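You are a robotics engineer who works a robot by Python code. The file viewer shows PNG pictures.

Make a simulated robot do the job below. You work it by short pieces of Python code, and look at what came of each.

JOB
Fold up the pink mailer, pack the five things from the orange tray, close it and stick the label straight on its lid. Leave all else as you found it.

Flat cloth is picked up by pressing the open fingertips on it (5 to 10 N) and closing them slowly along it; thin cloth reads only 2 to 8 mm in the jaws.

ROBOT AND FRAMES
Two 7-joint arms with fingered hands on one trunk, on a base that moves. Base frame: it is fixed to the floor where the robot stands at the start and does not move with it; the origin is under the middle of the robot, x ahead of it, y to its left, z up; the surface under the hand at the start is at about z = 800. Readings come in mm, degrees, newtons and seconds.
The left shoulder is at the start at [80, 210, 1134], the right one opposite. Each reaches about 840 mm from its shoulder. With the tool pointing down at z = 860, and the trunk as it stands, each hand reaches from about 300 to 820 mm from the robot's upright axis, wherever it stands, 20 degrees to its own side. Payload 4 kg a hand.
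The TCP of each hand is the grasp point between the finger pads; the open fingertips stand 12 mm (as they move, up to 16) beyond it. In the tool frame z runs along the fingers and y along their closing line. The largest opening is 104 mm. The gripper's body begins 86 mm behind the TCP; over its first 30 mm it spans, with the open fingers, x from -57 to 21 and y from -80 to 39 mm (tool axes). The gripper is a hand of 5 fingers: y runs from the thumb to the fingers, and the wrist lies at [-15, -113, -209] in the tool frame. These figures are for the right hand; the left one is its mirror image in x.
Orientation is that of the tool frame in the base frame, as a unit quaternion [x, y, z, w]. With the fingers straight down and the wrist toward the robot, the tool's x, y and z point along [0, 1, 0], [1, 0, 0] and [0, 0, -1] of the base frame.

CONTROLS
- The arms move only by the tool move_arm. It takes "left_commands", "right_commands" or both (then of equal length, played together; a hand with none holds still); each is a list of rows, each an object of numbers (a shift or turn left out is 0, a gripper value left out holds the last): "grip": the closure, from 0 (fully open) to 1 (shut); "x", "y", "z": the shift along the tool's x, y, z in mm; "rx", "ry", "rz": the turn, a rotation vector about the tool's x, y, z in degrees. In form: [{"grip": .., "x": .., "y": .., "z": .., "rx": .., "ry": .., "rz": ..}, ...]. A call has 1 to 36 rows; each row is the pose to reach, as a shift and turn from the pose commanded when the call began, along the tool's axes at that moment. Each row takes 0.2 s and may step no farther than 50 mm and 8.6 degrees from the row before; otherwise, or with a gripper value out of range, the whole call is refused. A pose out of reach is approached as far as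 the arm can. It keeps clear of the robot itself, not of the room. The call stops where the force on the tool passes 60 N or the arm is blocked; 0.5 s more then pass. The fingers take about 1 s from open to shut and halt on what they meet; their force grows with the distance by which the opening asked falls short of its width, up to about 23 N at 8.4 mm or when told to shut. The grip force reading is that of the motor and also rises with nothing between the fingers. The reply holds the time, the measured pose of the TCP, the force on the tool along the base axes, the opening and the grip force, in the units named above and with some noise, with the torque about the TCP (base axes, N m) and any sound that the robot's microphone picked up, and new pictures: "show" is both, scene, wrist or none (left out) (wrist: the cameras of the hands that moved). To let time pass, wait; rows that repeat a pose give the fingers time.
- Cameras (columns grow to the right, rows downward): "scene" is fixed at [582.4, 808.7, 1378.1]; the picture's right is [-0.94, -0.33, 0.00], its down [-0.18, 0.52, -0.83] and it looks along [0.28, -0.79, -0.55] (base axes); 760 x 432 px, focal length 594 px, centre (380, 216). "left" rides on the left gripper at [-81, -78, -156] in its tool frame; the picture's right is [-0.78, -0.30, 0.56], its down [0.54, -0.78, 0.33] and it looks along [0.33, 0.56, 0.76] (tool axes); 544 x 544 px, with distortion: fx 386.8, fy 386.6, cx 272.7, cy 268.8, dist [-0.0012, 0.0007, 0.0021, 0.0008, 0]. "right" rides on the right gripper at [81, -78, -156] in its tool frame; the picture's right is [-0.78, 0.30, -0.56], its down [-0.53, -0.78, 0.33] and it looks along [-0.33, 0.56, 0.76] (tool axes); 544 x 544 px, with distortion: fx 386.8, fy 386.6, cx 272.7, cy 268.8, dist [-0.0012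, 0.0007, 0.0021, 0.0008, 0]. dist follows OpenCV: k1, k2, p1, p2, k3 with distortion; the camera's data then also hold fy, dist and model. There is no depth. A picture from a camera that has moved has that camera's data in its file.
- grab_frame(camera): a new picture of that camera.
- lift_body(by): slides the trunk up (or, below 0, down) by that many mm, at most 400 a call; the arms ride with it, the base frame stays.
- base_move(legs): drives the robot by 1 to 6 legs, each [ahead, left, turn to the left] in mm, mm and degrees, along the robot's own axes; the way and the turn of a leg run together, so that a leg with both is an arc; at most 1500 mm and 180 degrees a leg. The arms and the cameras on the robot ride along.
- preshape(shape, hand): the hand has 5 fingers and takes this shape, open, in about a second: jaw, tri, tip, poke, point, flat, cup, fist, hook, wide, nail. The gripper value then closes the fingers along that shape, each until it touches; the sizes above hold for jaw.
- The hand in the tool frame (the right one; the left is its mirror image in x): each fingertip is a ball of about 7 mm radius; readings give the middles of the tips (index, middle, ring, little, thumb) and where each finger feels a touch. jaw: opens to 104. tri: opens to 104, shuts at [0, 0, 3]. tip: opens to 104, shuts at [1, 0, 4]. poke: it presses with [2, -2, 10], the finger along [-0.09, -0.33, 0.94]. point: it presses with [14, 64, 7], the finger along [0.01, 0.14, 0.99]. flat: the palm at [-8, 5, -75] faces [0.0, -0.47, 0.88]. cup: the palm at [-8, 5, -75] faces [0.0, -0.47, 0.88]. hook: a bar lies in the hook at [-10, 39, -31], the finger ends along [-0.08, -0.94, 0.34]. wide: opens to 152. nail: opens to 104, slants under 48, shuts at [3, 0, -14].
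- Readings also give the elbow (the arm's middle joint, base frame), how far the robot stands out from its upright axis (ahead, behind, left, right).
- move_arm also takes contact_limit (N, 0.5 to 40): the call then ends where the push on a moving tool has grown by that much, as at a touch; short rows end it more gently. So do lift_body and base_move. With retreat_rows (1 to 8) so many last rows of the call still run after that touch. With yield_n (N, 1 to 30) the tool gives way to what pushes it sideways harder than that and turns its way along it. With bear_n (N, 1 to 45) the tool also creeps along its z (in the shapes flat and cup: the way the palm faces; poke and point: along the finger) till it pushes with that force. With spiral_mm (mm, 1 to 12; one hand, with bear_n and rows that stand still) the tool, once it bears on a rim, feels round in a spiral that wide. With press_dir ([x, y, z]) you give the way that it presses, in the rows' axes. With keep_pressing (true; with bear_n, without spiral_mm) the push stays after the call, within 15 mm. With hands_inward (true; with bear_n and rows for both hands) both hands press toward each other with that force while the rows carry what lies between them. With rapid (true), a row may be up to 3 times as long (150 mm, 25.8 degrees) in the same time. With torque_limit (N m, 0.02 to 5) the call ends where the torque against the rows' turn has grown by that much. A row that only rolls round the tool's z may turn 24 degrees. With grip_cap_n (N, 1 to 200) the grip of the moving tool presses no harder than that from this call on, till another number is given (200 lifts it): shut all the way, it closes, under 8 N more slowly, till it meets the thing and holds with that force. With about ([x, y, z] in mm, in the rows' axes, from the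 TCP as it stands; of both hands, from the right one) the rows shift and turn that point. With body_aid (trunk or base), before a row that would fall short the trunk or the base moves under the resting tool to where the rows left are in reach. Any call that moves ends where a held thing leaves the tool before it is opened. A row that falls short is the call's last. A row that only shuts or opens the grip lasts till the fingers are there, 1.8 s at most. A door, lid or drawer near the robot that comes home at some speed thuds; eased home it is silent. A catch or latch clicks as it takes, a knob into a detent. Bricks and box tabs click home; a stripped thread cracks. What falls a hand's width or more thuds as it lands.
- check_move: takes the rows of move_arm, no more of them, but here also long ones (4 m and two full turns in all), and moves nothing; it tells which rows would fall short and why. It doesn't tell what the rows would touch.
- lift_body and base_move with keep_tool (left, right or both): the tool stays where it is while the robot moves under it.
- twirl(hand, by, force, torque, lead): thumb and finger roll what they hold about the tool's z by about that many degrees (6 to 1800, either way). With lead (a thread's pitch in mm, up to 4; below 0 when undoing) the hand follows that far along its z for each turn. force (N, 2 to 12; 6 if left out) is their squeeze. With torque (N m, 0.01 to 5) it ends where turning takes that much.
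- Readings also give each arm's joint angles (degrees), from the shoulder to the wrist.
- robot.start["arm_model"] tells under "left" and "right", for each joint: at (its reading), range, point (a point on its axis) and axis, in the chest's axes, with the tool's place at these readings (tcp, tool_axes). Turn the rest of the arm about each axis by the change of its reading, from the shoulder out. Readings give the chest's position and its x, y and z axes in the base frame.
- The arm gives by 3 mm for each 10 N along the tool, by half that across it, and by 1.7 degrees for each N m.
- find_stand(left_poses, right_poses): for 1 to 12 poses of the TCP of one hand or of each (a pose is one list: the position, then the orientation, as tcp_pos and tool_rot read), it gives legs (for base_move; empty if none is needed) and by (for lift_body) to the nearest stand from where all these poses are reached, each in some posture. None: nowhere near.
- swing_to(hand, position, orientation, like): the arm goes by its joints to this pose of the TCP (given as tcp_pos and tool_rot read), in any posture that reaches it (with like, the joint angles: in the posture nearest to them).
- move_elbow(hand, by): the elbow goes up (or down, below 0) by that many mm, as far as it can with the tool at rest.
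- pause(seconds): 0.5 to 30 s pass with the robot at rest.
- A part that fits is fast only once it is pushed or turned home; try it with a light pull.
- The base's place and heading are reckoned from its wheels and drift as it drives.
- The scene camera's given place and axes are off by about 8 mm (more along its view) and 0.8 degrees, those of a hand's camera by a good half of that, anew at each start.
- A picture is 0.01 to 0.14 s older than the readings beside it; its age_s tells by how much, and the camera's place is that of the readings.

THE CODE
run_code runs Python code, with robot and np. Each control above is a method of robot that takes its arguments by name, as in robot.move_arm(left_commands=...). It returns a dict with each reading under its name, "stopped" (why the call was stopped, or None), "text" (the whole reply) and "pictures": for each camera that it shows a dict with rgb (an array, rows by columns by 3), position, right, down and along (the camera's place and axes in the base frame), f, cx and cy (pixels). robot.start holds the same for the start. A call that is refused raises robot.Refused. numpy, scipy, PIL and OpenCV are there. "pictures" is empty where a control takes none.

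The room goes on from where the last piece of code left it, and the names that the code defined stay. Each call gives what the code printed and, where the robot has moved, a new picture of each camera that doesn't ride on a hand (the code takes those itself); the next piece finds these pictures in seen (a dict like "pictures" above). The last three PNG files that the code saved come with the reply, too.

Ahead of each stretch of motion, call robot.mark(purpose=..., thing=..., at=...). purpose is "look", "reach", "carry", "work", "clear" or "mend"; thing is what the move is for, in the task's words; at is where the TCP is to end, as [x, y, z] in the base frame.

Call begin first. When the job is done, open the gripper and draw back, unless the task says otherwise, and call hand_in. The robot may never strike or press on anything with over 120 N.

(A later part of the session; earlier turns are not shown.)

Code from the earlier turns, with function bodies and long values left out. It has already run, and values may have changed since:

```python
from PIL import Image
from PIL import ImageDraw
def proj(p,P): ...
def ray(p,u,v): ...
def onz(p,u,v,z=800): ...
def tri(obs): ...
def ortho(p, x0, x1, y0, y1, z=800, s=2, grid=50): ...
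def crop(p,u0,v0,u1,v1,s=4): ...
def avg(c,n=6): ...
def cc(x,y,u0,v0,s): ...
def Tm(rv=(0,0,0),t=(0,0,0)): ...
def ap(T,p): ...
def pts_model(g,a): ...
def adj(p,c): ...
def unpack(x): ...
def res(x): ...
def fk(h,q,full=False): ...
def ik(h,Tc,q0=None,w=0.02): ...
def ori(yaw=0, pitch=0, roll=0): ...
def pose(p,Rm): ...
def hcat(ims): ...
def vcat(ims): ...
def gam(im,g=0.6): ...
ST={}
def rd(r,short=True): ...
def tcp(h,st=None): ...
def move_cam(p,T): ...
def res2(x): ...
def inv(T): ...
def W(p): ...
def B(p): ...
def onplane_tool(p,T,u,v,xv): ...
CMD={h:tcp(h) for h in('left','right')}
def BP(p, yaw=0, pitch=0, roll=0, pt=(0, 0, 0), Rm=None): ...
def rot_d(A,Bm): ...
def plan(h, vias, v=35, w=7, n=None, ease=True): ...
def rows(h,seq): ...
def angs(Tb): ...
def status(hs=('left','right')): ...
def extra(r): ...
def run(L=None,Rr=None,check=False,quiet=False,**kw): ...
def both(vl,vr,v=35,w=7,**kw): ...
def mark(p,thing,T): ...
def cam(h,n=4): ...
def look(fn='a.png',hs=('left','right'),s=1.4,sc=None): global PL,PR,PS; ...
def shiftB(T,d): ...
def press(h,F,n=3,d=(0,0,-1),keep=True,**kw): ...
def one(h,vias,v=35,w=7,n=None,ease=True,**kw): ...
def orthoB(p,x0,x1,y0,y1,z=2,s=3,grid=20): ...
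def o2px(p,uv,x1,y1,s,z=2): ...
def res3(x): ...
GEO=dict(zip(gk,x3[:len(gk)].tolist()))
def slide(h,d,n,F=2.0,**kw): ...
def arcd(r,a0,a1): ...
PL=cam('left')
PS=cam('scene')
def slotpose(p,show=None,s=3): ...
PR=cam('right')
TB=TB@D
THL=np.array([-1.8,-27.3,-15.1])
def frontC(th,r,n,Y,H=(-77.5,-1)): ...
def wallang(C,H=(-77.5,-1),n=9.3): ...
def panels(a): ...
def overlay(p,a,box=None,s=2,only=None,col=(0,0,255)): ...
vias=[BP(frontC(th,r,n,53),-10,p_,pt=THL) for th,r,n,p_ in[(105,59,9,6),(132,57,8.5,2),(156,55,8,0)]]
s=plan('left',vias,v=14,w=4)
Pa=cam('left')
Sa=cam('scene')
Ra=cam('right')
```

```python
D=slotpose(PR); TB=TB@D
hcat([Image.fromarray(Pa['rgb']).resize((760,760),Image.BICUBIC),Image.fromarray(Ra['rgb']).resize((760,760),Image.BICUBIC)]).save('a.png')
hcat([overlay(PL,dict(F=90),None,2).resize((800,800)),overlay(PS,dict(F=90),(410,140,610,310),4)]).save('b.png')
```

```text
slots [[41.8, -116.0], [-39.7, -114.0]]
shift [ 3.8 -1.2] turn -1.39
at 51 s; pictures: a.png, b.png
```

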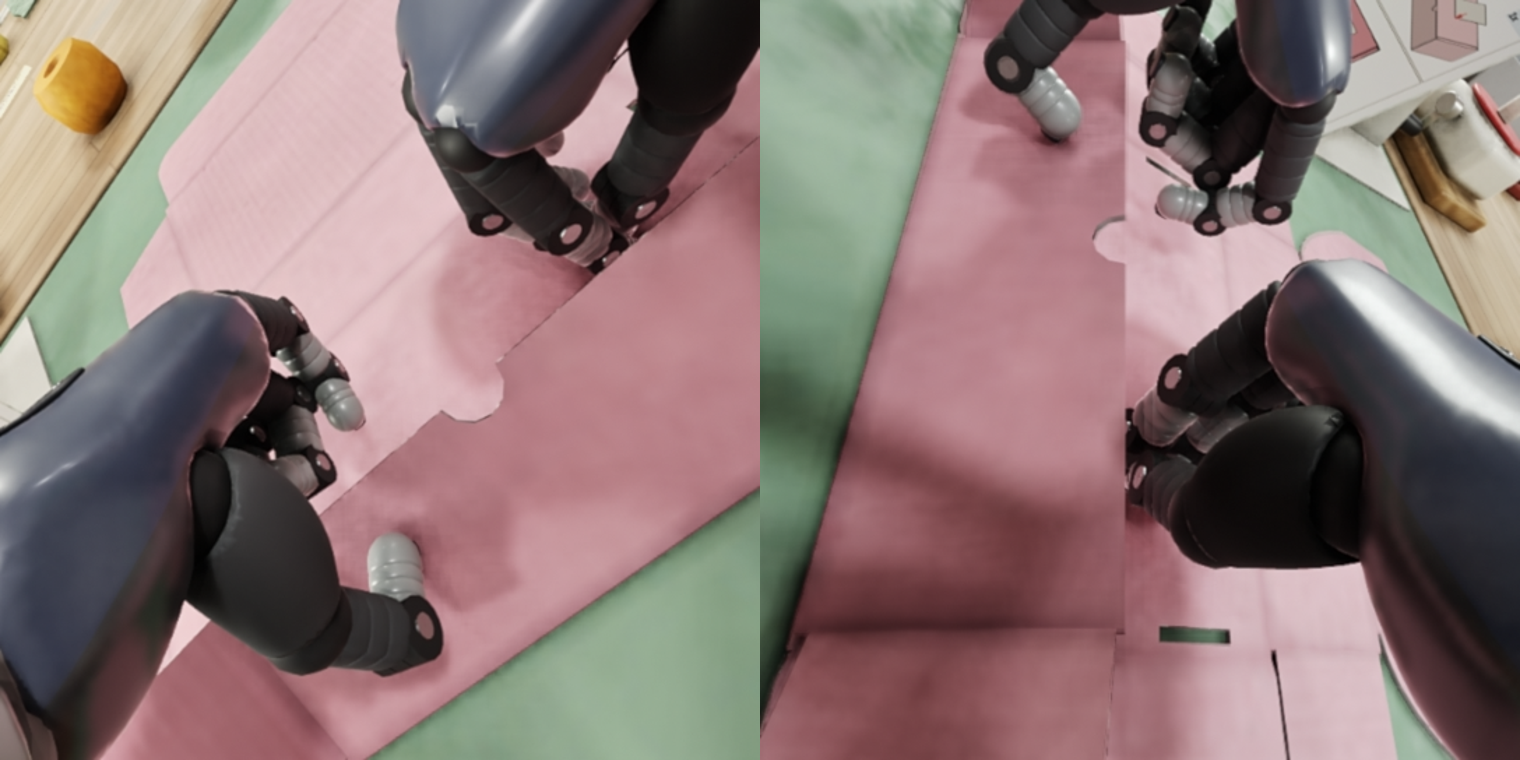

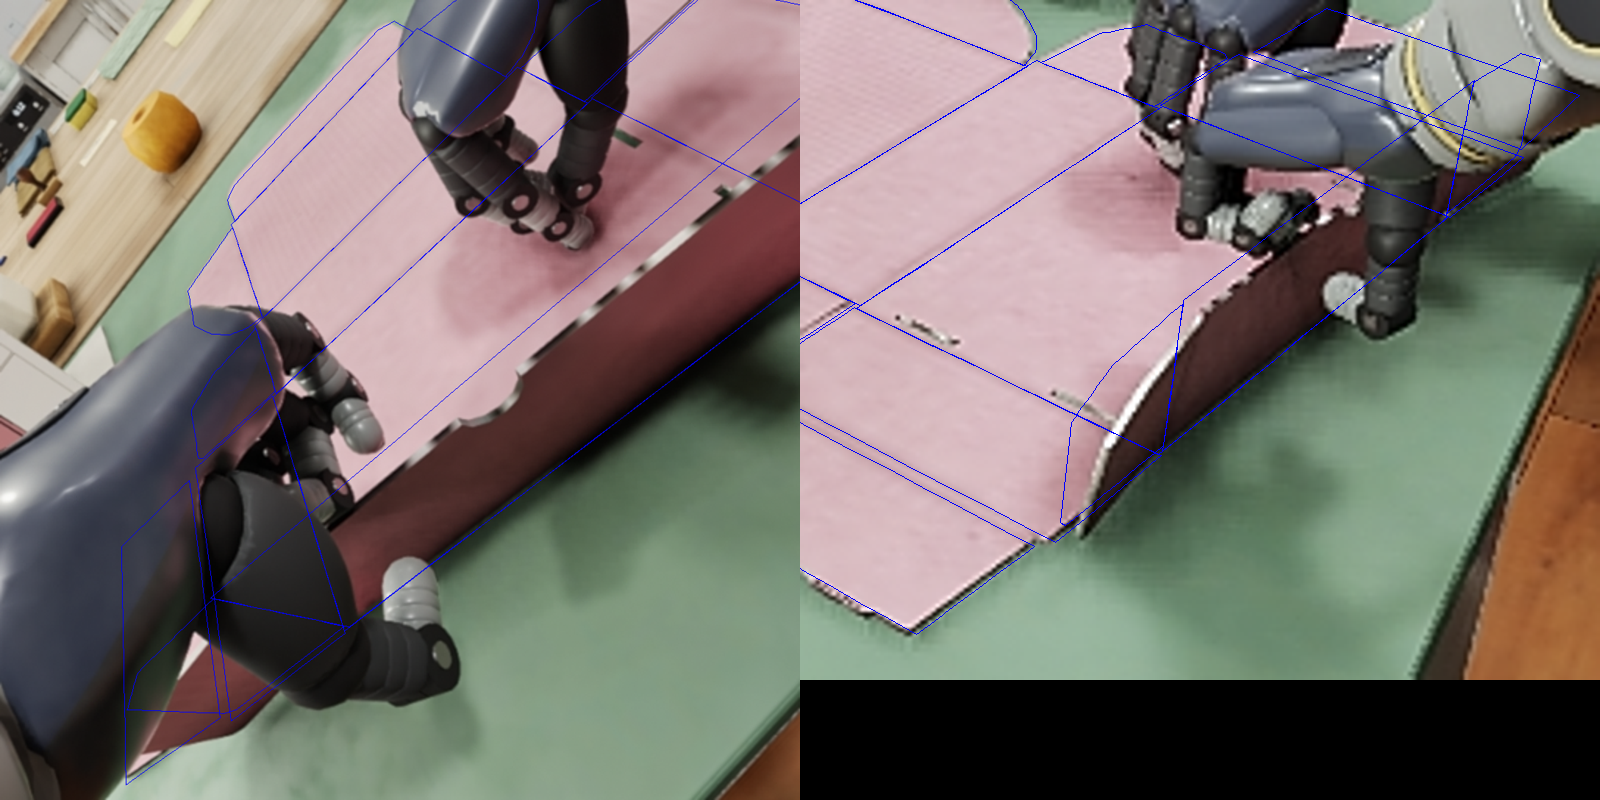

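```python
TLn=tcp('left'); PR=cam('right',10); PL=cam('left',10)
ix=ap(TLn,ST['left_fingertips'][0]); print(ST['left_fingertips'],proj(PR,ix),proj(PL,ix))
gam(hcat([crop(PR,185,0,335,70,7),crop(PL,200,230,280,320,6)]),0.7).save('a.png')
gam(crop(Ra,150,0,420,190,5),0.7).save('b.png')
```

```text
[[-0.8, 27.3, -13.9], [9.7, -3.9, -46.2], [25.1, -7.2, -55.4], [36.7, -8.6, -63.0], [-1.0, -26.9, -15.0]] [220.2  22.8] [246.3 294.7]
at 51 s; pictures: a.png, b.png
```

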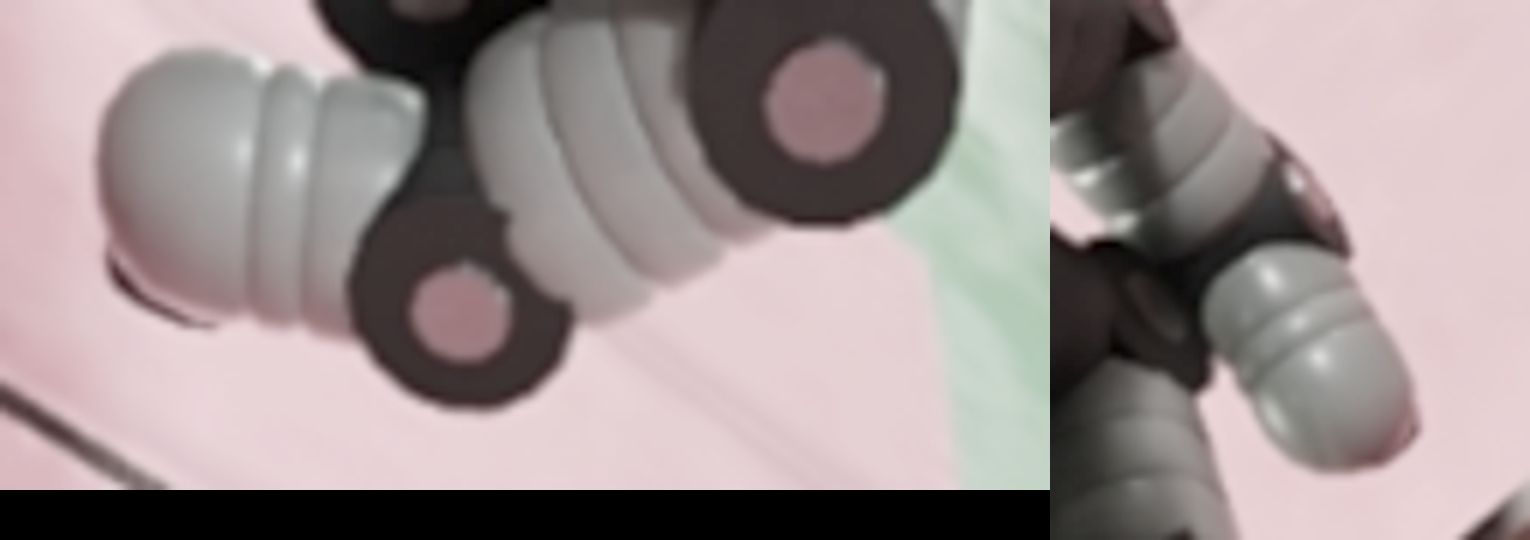

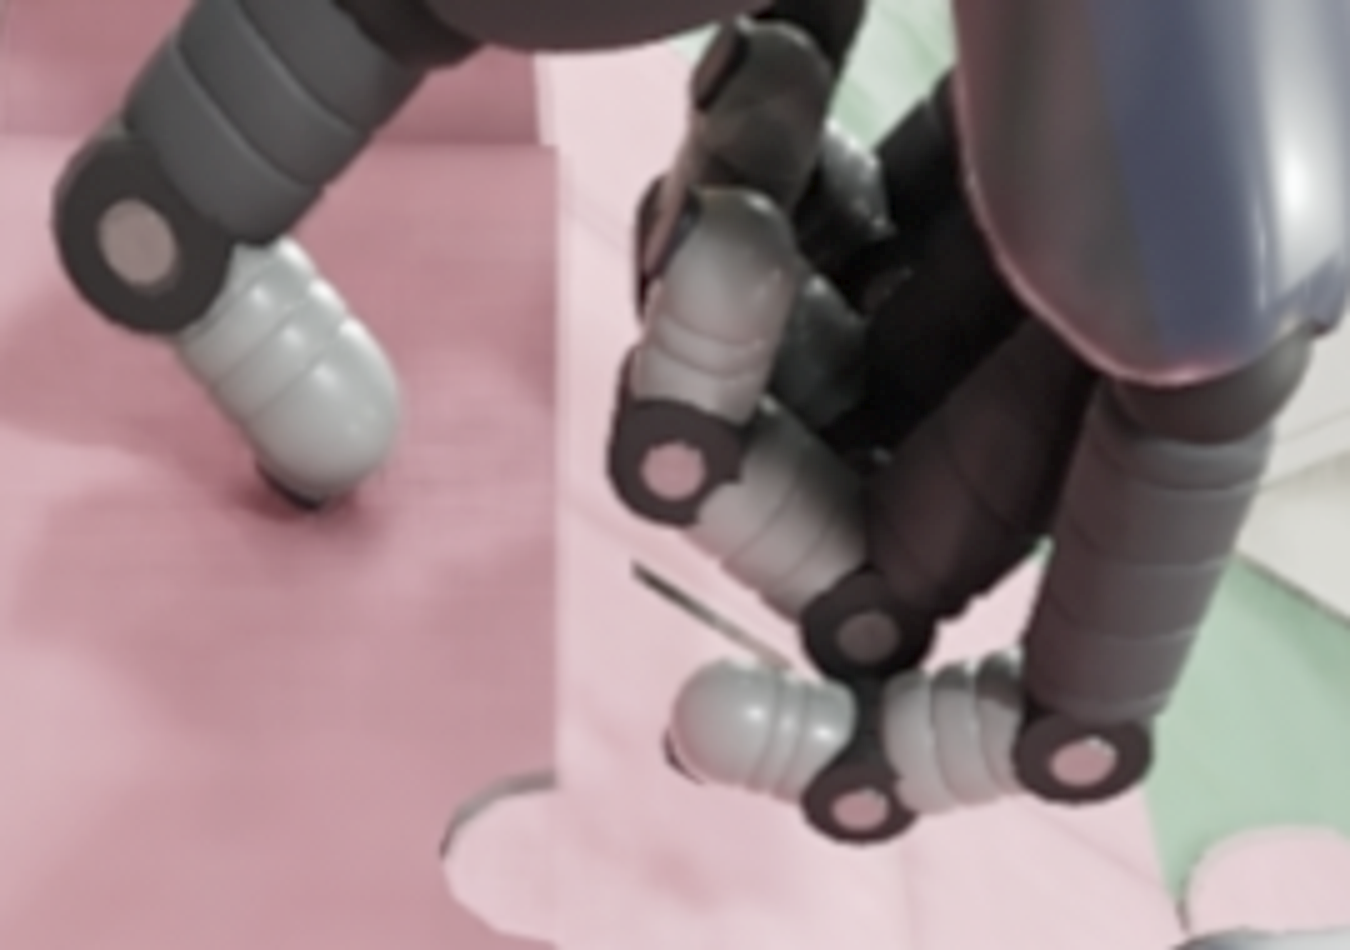

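```python
dR=proj(PR,ix)-cc(212,172,185,0,7); dL=proj(PL,ix)-cc(1338-1050,385,200,230,6)
X,e=tri([(PR,*(np.array(cc(461,311,185,0,7))+dR)),(PL,*(np.array(cc(1315-1050,197,200,230,6))+dL))]); print('DIP disc',ap(inv(TLn),X),e,dR,dL)
for xv in(-6,-8,-10): print('DIP',onplane_tool(PR,TLn,*(np.array(cc(461,311,185,0,7))+dR),xv),'PIP',onplane_tool(PR,TLn,*(np.array(cc(825,100,185,0,7))+dR),xv-1))
X,e=tri([(PR,*(np.array(cc(108,255,185,0,7))+dR)),(PL,*(np.array(cc(1416-1050,432,200,230,6))+dL))]); print('nail corner',ap(inv(TLn),X),e)
print('box in robot frame',ap(inv(Tm((0,0,ST['robot x, y, heading'][2]),ST['robot x, y, heading'][:2]+[0])),TB[:3,3]),np.degrees(np.arctan2(TB[1,0],TB[0,0])))
def chest(): return pose(ST['chest position'],np.array(ST['chest axes']).T)
def iktest(h,T,q0=None,name=''):
    q,e=ik(h,inv(chest())@T,ST[h+'_joint angles'] if q0 is None else q0); _,pt=fk(h,q,True)
    print(name,q.round(0),'err',round(e,1),'elbow',B(ap(chest(),pt[3])).round(0),'wrist',B(ap(chest(),pt[5])).round(0)); return q
for dx in(0,-50):
    iktest('left',BP((266+dx,140,0),0,-5),name='index scoop')
    iktest('left',BP((175+dx,125,0),-75,6),name='thumb scoop')
    iktest('left',BP((150+dx,140,110),Rm=np.array([[0,0,-1],[1,0,0],[0,-1,0.]]).T),name='shake')
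    iktest('left',BP((0+dx,245,0),-125,6),name='side')
```

```text
DIP disc [ -5.8  43.3 -17.3] [0.5333227809312105, 0.5333227809311494] [ 5.4 -1.3] [-1.2  1. ]
DIP [ -6.   43.6 -17.8] PIP [ -7.   55.5 -39.8]
DIP [ -8.   43.4 -18.7] PIP [ -9.   55.2 -40.5]
DIP [-10.   43.3 -19.7] PIP [-11.   54.9 -41.3]
nail corner [-2.6 23.7 -6.8] [0.017684024999375256, 0.01768402499924182]
box in robot frame [523.   -0.4 802.1] -23.28510753406062
index scoop [ -6.  76.  -1.   3.  -3. -41.   6.] err 26.8 elbow [-169.  177.  244.] wrist [129. 157. 210.]
thumb scoop [  3.  75.  21.   3.  23. -71. -92.] err 17.9 elbow [-170.  213.  241.] wrist [125. 253. 199.]
shake [  4.  53.  44.  31.  57. -80. -13.] err 0.0 elbow [-222.  204.  143.] wrist [ 37. 349.  95.]
side [  20.   68.  -40.   21.   69. -114. -128.] err 0.1 elbow [-209.  312.  207.] wrist [ 89. 347. 196.]
index scoop [ -6.  71.  -1.  15.  -1. -55.   5.] err 0.1 elbow [-179.  177.  217.] wrist [121. 155. 218.]
thumb scoop [  2.  65.  13.  23.  31. -84. -87.] err 0.1 elbow [-192.  208.  190.] wrist [105. 259. 196.]
shake [ -1.  42.  41.  51.  64. -85.  -5.] err 0.0 elbow [-265.  185.  101.] wrist [-13. 349.  95.]
side [  34.   60.  -55.   46.   83. -114. -116.] err 0.1 elbow [-260.  361.  176.] wrist [ 40. 347. 196.]
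at 51 s; pictures: none, as the robot has not moved
```

```python
NI=np.array([-3,23.5,-6.5]); IXL=np.array([-0.8,27.3,-13.9])
CMD['right']=tcp('right')
vl=[shiftB(CMD['left'],(3,5,42)),BP((90,120,75),-10,0,pt=NI),BP((243,142,22),-10,-5,pt=NI)]
sl=plan('left',vl,v=35); n=len(sl)
sr=[(CMD['right'],1.0)]*3+plan('right',[shiftB(CMD['right'],(-54,0,0))],n=n-3)
run(sl,sr,check=True)
mark('reach','pink mailer (back wall, by the lid flap)',vl[-1])
r=run(sl,sr)
look()
D=slotpose(PR)
```

```text
CHECK 13 every row is in reach
left fingertips at the last pose, as now bent (base frame): [[952.0, -68.0, 829.0], [934.0, -44.0, 865.0], [941.0, -30.0, 873.0], [947.0, -20.0, 880.0], [907.0, -39.0, 835.0]]
right fingertips at the last pose, as now bent (base frame): [[600.0, -143.0, 797.0], [614.0, -150.0, 798.0], [627.0, -160.0, 800.0], [639.0, -169.0, 813.0], [607.0, -145.0, 800.0]]
  > left joints allow a turn about the tool's z of: [10.0, -40.0]
  > right joints allow a turn about the tool's z of: [250.0, -150.0]
left tcp [219.3 148.   12.9] ypr [-10.3  -5.   -0.4] F [ 0.6 -0.7 -0.4] gap 38.3 gf 0.0 idx [247.2 142.2  24.3] thumb [192.8 152.   30.6] q [-4, 72, 0, 18, 6, -58, -11] err 4.8
right tcp [-37.2 -66.8  11.6] ypr [72.   5.9 -1.1] F [ 9.6 -0.  21.9] gap 0.1 gf 22.7 idx [-43.3 -65.2   9.8] thumb [-34.4 -65.1  12.5] q [0, 25, -4, 93, 40, -95, -56] err 5.7
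slots [[2.8, -114.0], [-78.6, -113.5]]
shift [-37.3   0.1] turn -0.32
at 54 s; pictures: scene, a.png
```

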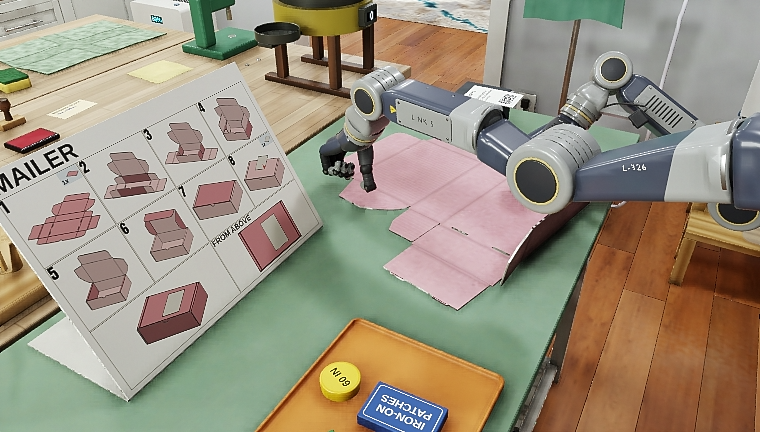

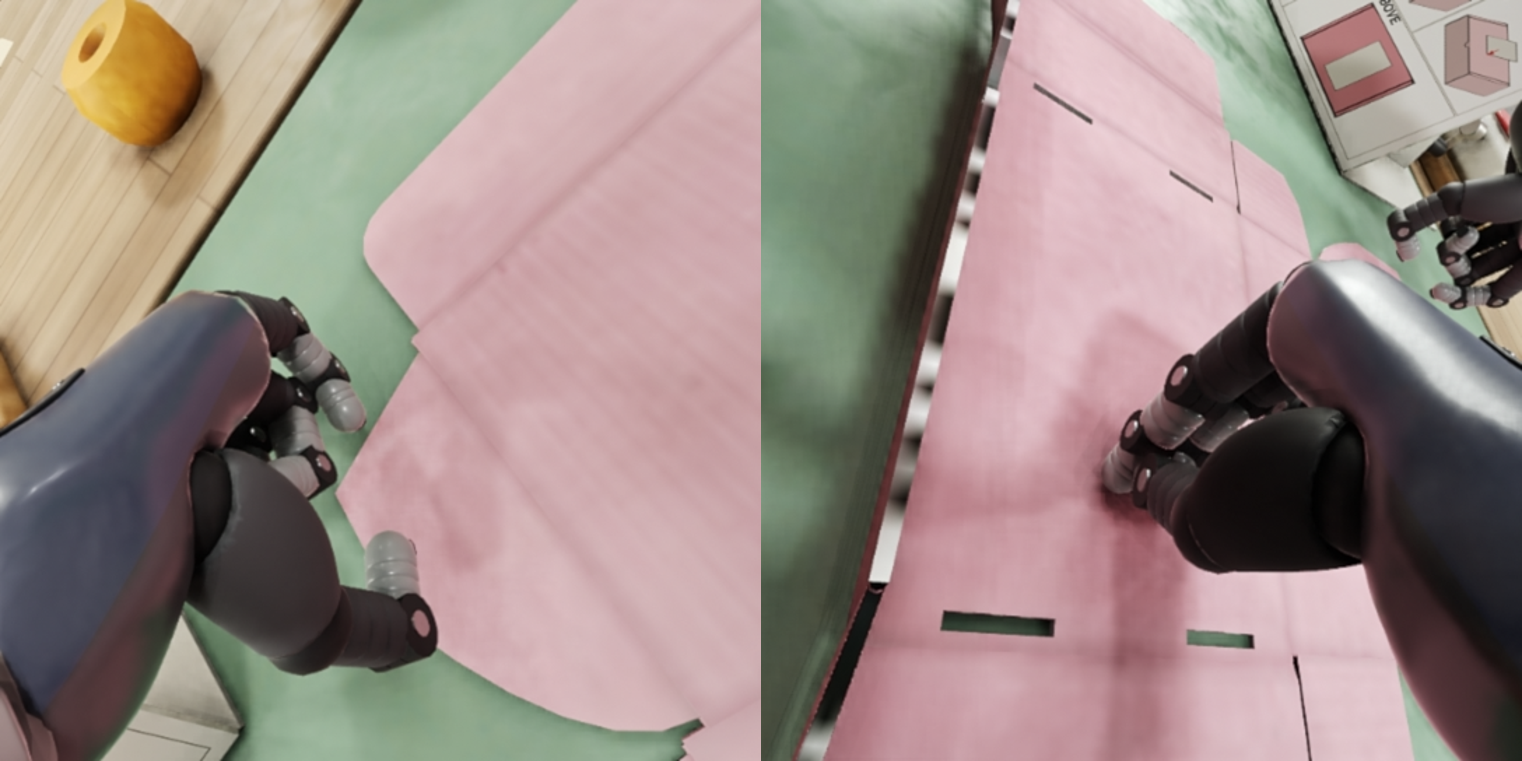

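```python
TB=TB@D
mark('work','pink mailer (draw it nearer)',shiftB(CMD['right'],(-16,0,0)))
T0=CMD['right'].copy()
r=run(None,[(shiftB(T0,(dx,0,0)),1.0) for dx in(-4,-10,-16,-22,-25,-22,-17,-17,-17)])
PL=cam('left');PR=cam('right'); D=slotpose(PR); TB=TB@D; status()
orthoB(PL,120,380,-20,240,s=3).save('a.png')
```

```text
> left_mean force: [0.02, 0.24, 0.16]
  > right_mean force: [-6.93, 1.56, 22.86]
  > right joints allow a turn about the tool's z of: [250.0, -160.0]
right tcp [-26.4 -66.2  10.9] ypr [73.   5.6 -0.4] F [-8.4 -0.2 22.5] gap 0.1 gf 23.0 idx [-32.1 -66.7   8.3] thumb [-23.  -63.7  11.1] q [0, 22, -4, 97, 40, -96, -54] err 4.5
slots [[13.5, -115.6], [-66.9, -115.1]]
shift [-26.   -1.4] turn -0.35
left tcp [279.2 151.5  15.3] ypr [-9.6 -5.1 -0.3] F [ 0.2 -0.6 -0.9] gap 38.3 gf 0.0 idx [307.1 146.   26.7] thumb [252.6 155.1  33. ] q [-4, 72, 0, 17, 6, -57, -11] err 3.8
right tcp [ -0.  -64.8  10.9] ypr [73.3  5.6 -0.4] F [-8.4 -0.2 22.5] gap 0.1 gf 23.0 idx [ -5.7 -65.3   8.3] thumb [  3.4 -62.3  11.1] q [0, 22, -4, 97, 40, -96, -54] err 4.5
at 56 s; pictures: scene, a.png
```

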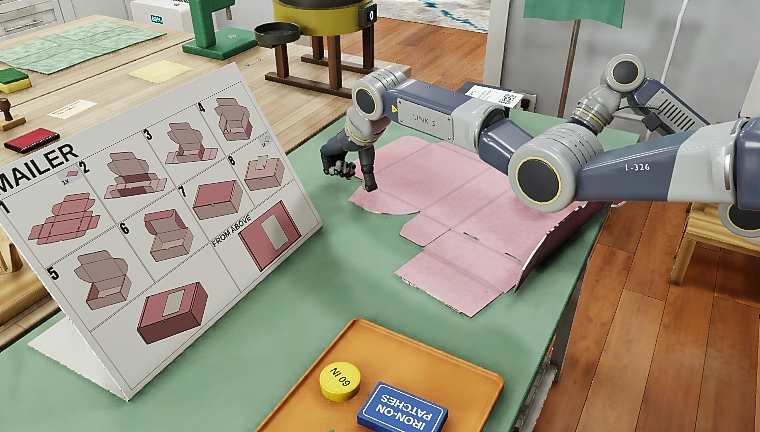

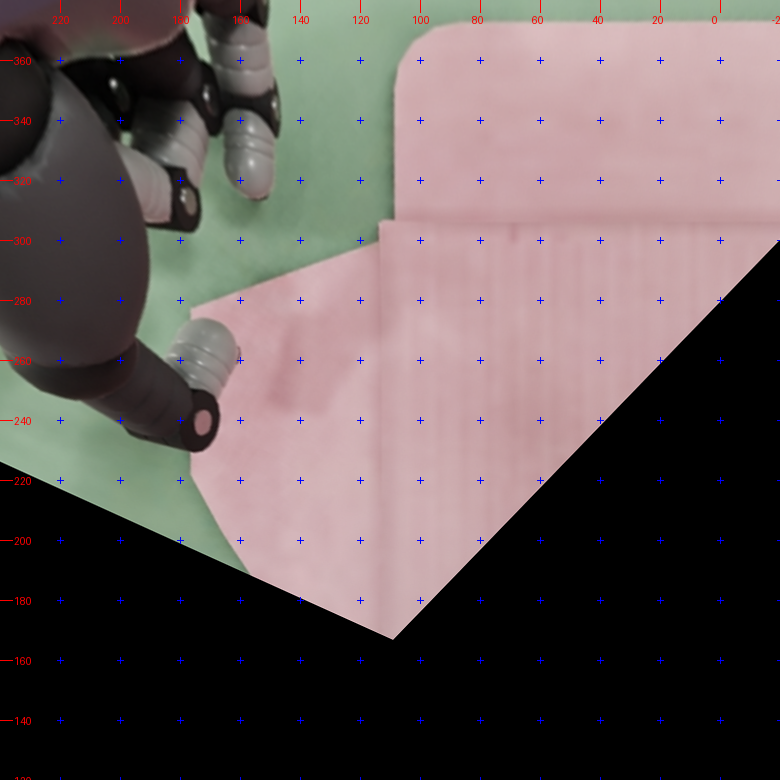

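```python
mark('reach','pink mailer (back wall, by the lid flap)',BP((288,143,-2),-10,-5,pt=NI))
r=one('left',[BP((297,145,8),-10,-5,pt=NI)],v=15,quiet=True)
r=one('left',[BP((296,145,-9),-10,-5,pt=NI)],v=3,ease=False,contact_limit=2.5)
r=press('left',3.5,keep=False)
print('nail',ap(inv(TB)@tcp('left'),NI),ST['left_fingertips'][0])
nin=np.array([-0.94,-0.34,0])
mark('work','pink mailer (back wall, by the lid flap)',shiftB(CMD['left'],nin*13))
r=one('left',[shiftB(CMD['left'],nin*13+[0,0,-0.5])],v=1.8,ease=False,contact_limit=6)
print('nail',ap(inv(TB)@tcp('left'),NI),ST['left_fingertips'][0])
PL=cam('left'); hcat([gam(crop(PL,190,230,330,370,5),0.8),orthoB(PL,230,330,100,200,s=7,grid=10)]).save('a.png')
```

```text
> left_touch: [[-4.7, 22.4, -6.7], -, -, -, -]
  > left joints allow a turn about the tool's z of: [10.0, -40.0]
  > stopped in row 5 (left hand): the force on the tool changed by as much as was asked; the commanded pose now lies on the row's line, as far along as the tool got
STOPPED stopped in row 5 (left hand): the force on the tool changed by as much as was asked; the commanded pose now lies on the row's line, as far along as the tool got
left tcp [274.8 152.   -6.3] ypr [-10.2  -4.9  -0.2] F [-0.2 -0.6  2.6] gap 38.7 gf 0.2 idx [301.3 146.6   4.7] thumb [249.5 155.6  10.9] q [-4, 68, 0, 20, 6, -56, -11] err 0.0
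  > left_mean force: [-0.26, 0.44, 3.67]
  > left_touch: [[-4.5, 22.7, -6.3], -, -, -, -]
  > right_mean force: [-0.48, -0.23, 3.19]
  > left joints allow a turn about the tool's z of: [10.0, -40.0]
left tcp [274.7 152.   -6.2] ypr [-10.2  -4.8  -0.2] F [-1.1  0.8  4.2] gap 38.7 gf 0.1 idx [301.9 145.5   5.4] thumb [249.4 155.6  10.9] q [-4, 68, 0, 20, 6, -56, -11] err 0.0
nail [297.7 144.9  -1.7] [-1.7, 26.9, -13.9]
  > left_touch: [[-4.9, 25.0, -6.8], -, -, -, -]
  > left joints allow a turn about the tool's z of: [20.0, -50.0]
left tcp [262.3 146.3  -6.6] ypr [-9.9 -4.4 -0.1] F [3.9 0.9 2.5] gap 41.6 gf 0.1 idx [290.9 140.4   5.7] thumb [235.7 149.6  10.5] q [-4, 64, 0, 28, 6, -60, -10] err 1.3
nail [285.4 139.3  -1.9] [-1.0, 28.1, -14.5]
at 63 s; pictures: scene, a.png
```

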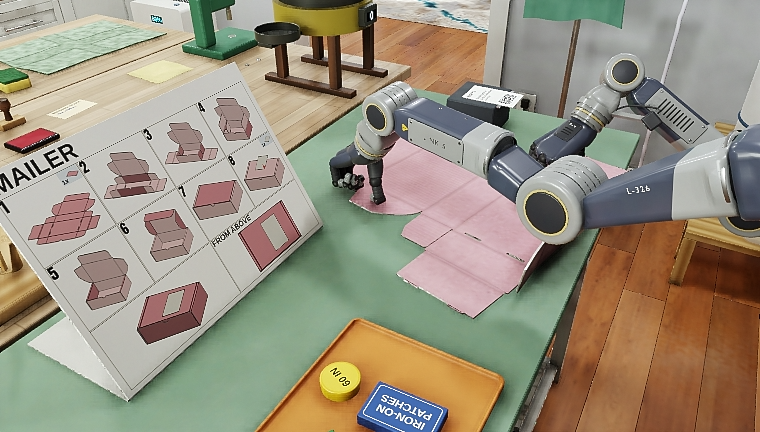

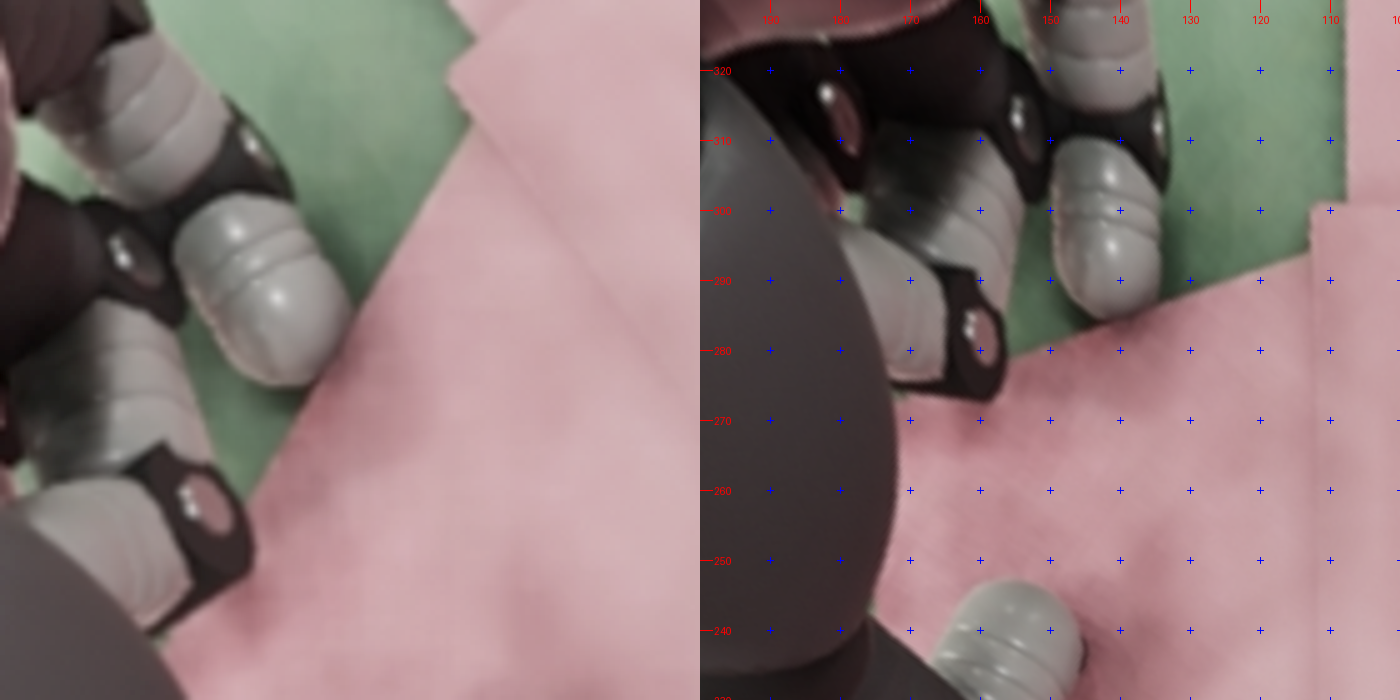

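```python
r=press('right',22,n=3)
r=one('left',[shiftB(CMD['left'],nin*4+[0,0,-0.4])],v=1.0,ease=False,contact_limit=5)
print('nail',ap(inv(TB)@tcp('left'),NI),ST['left_fingertips'][0])
PL=cam('left'); hcat([gam(crop(PL,190,230,330,370,5),0.8),orthoB(PL,230,330,100,200,s=7,grid=10)]).save('a.png')
```

```text
> left_mean force: [5.37, -1.02, 3.05]
  > left_touch: [[-5.1, 24.6, -6.8], -, -, -, -]
  > right_mean force: [-2.27, 0.34, 16.22]
  > right_still pressing with: 22
  > right joints allow a turn about the tool's z of: [250.0, -160.0]
right tcp [  3.3 -63.4  11.5] ypr [73.4  6.  -0.7] F [-2.6 -1.3 20.7] gap 0.1 gf 22.8 idx [ -2.7 -62.4   9.4] thumb [  6.1 -61.1  13. ] q [0, 22, -4, 97, 40, -96, -55] err 0.0
  > left_touch: [[-4.7, 23.3, -6.7], -, -, -, -]
  > right_still pressing with: 22
  > left joints allow a turn about the tool's z of: [20.0, -50.0]
  > stopped in row 5 (left hand): the force on the tool changed by as much as was asked; the commanded pose now lies on the row's line, as far along as the tool got
STOPPED stopped in row 5 (left hand): the force on the tool changed by as much as was asked; the commanded pose now lies on the row's line, as far along as the tool got
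left tcp [263.9 147.3  -5.8] ypr [-9.2 -4.1 -0.1] F [ 8.5  2.9 -0.4] gap 39.5 gf 0.1 idx [290.  142.2   5.8] thumb [237.1 150.3  11.2] q [-4, 64, 0, 29, 5, -60, -9] err 0.0
nail [287.  140.6  -1. ] [-0.9, 25.7, -13.5]
at 66 s; pictures: scene, a.png
```

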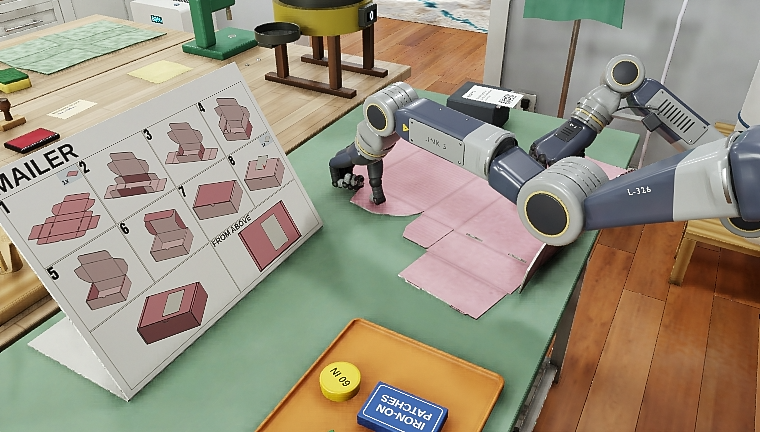

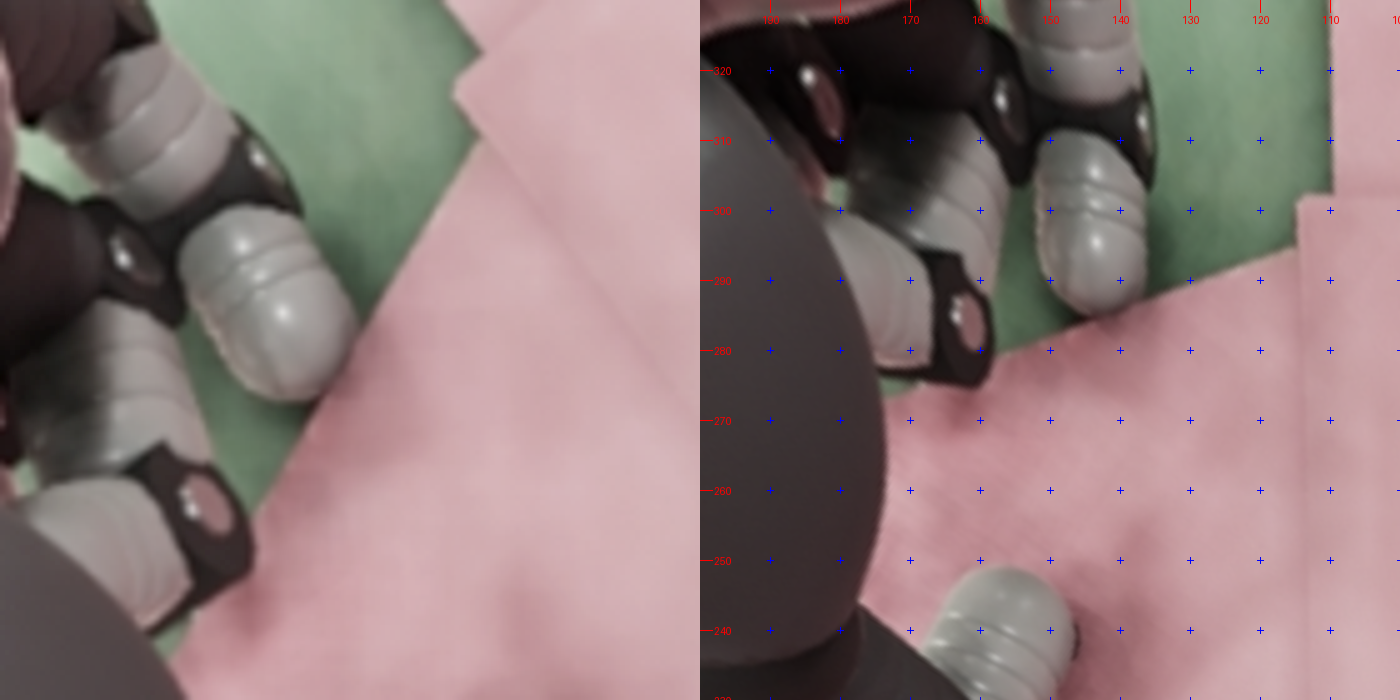

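```python
T0=CMD['left'].copy(); rb=208
def barc(a,r=rb): return np.array([r*(np.cos(np.radians(a))-1),0,r*np.sin(np.radians(a))])
mark('work','pink mailer (back wall)',shiftB(T0,barc(20)))
seq=[(shiftB(T0,barc(a)+[dx,0,0]),0.62) for a,dx in((0.6,0),(1.6,0),(3.2,0.2),(5.5,0.4),(9,0.5),(13,0.5),(17,0.5),(20,0.5),(20,0.5),(20,0.5))]
r=run(seq,None)
print('nail',ap(inv(TB)@tcp('left'),NI),ST['left_fingertips'][0])
look()
```

```text
> left_mean force: [5.66, 1.09, 0.22]
  > left_touch: [[-5.4, 23.8, -6.2], -, -, -, -]
  > right_mean force: [-5.04, -0.17, 21.54]
  > right_still pressing with: 22
  > left joints allow a turn about the tool's z of: [40.0, -60.0]
left tcp [249.8 148.1  65.4] ypr [-9.2 -4.2 -0.1] F [4.8 3.5 0.6] gap 39.2 gf 0.1 idx [276. 143.  77.] thumb [223.1 151.   82.4] q [-4, 64, 0, 41, 5, -73, -8] err 2.1
nail [273.  141.3  70.2] [-0.9, 25.7, -13.5]
at 68 s; pictures: scene, a.png
```

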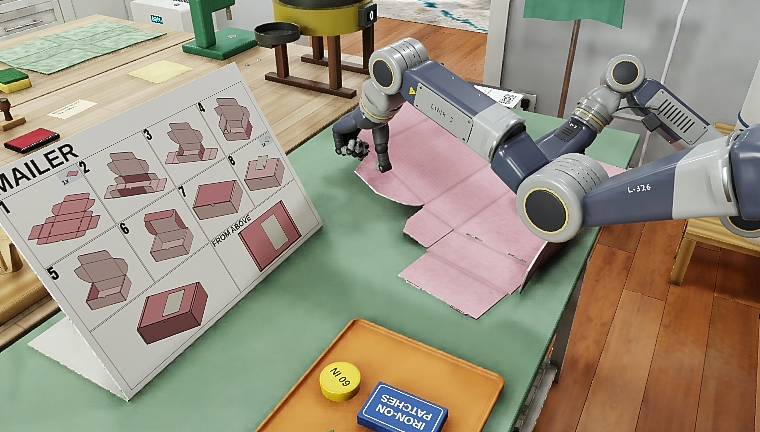

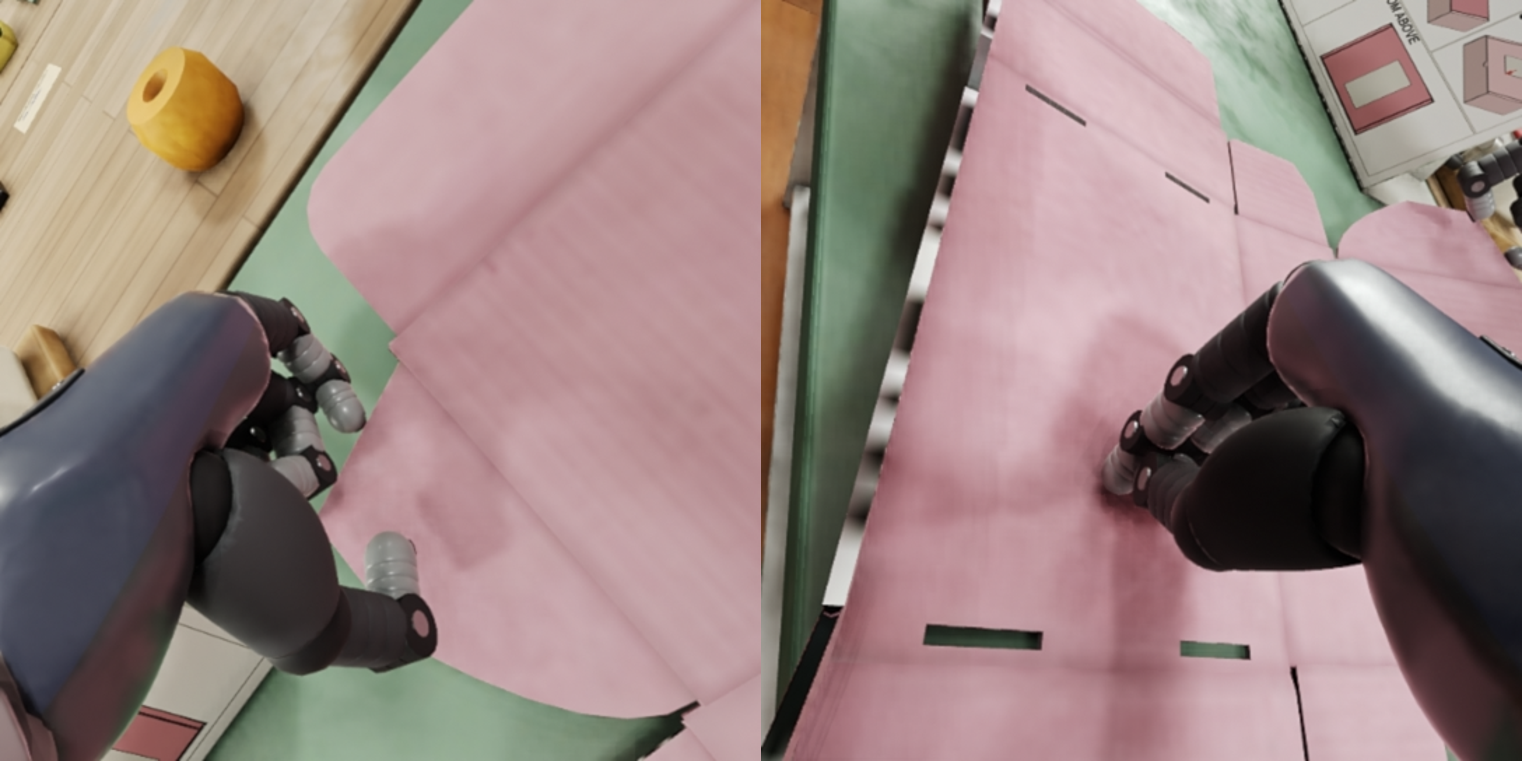

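```python
def backC(th,r,n,Y,H=(78,-1.3)):
    t=np.radians(th); return (H[0]+r*np.cos(t)+n*np.sin(t),Y,H[1]+r*np.sin(t)-n*np.cos(t))
print(ap(inv(TB)@CMD['left'],NI))
v1=[BP(backC(th,r,0,140.5),-9.2,-4.1,pt=NI) for th,r in[(27,208.3),(35,207.8),(44,207),(53,206.5),(62,206)]]
v1+=[BP(backC(th,r,n,142),-9.2,-4.1,pt=IXL) for th,r,n in[(71,213,2.5),(79,210,5.5),(85,202,7.5),(88,187,8)]]
s1=plan('left',v1,v=18)
run(s1,None,check=True)
v2=v1+[BP(backC(th,188,8,142),-9.2,p_,pt=IXL) for th,p_ in[(110,0),(130,0),(147,0)]]
run(plan('left',v2,v=25),None,check=True)
q=None
for T in v2[::2]: q=iktest('left',T,q)
```

```text
[274.9 140.6  70.1]
CHECK 16 every row is in reach
left fingertips at the last pose, as now bent (base frame): [[751.0, 17.0, 989.0], [733.0, 41.0, 1025.0], [740.0, 55.0, 1033.0], [746.0, 65.0, 1040.0], [706.0, 47.0, 995.0]]
CHECK 20 every row is in reach
left fingertips at the last pose, as now bent (base frame): [[597.0, 87.0, 913.0], [578.0, 112.0, 946.0], [584.0, 127.0, 954.0], [590.0, 136.0, 961.0], [552.0, 117.0, 914.0]]
 [ -4.  64.  -0.  45.   4. -77.  -8.] err 0.0 elbow [-130.  184.  186.] wrist [146. 178. 305.]
 [ -4.  63.  -0.  59.   4. -89.  -6.] err 0.0 elbow [-134.  184.  178.] wrist [109. 178. 354.]
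 [  -4.   60.   -0.   75.    4. -102.   -5.] err 0.0 elbow [-141.  184.  167.] wrist [ 57. 178. 393.]
 [  -4.   56.   -0.   89.    5. -113.   -4.] err 0.0 elbow [-153.  184.  151.] wrist [  1. 178. 409.]
 [   3.   51.  -10.   97.   12. -114.    2.] err 0.0 elbow [-173.  215.  128.] wrist [-30. 178. 390.]
 [  35.   37.  -46.  130.   28. -114.   22.] err 0.0 elbow [-265.  307.   86.] wrist [-173.  180.  343.]
at 68 s; pictures: scene
```

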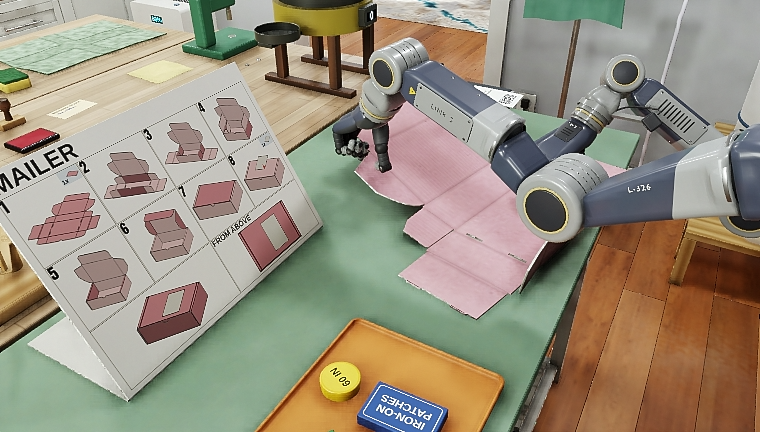

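```python
mark('work','pink mailer (back wall)',v1[-1])
r=run(s1+s1[-1:]*2,None)
print('idx',ap(inv(TB)@tcp('left'),ST['left_fingertips'][0]))
look()
hcat([overlay(PS,dict(F=85,B=85),(330,20,620,330),3),overlay(PR,dict(F=85,B=85),None,2).resize((800,800))]).save('b.png')
```

```text
> left_mean force: [-0.24, 0.13, -0.24]
  > right_mean force: [-3.2, -0.14, 21.13]
  > right_still pressing with: 22
  > left joints allow a turn about the tool's z of: [120.0, -140.0]
left tcp [ 61.8 148.2 175.1] ypr [-9.5 -4.5 -0.3] F [ 0.3  0.  -1.2] gap 39.2 gf 0.0 idx [ 89.6 142.2 188.2] thumb [ 35.2 151.3 192.2] q [4, 51, -11, 98, 14, -115, 3] err 3.5
idx [ 89.6 142.2 188.2]
at 71 s; pictures: scene, a.png, b.png
```

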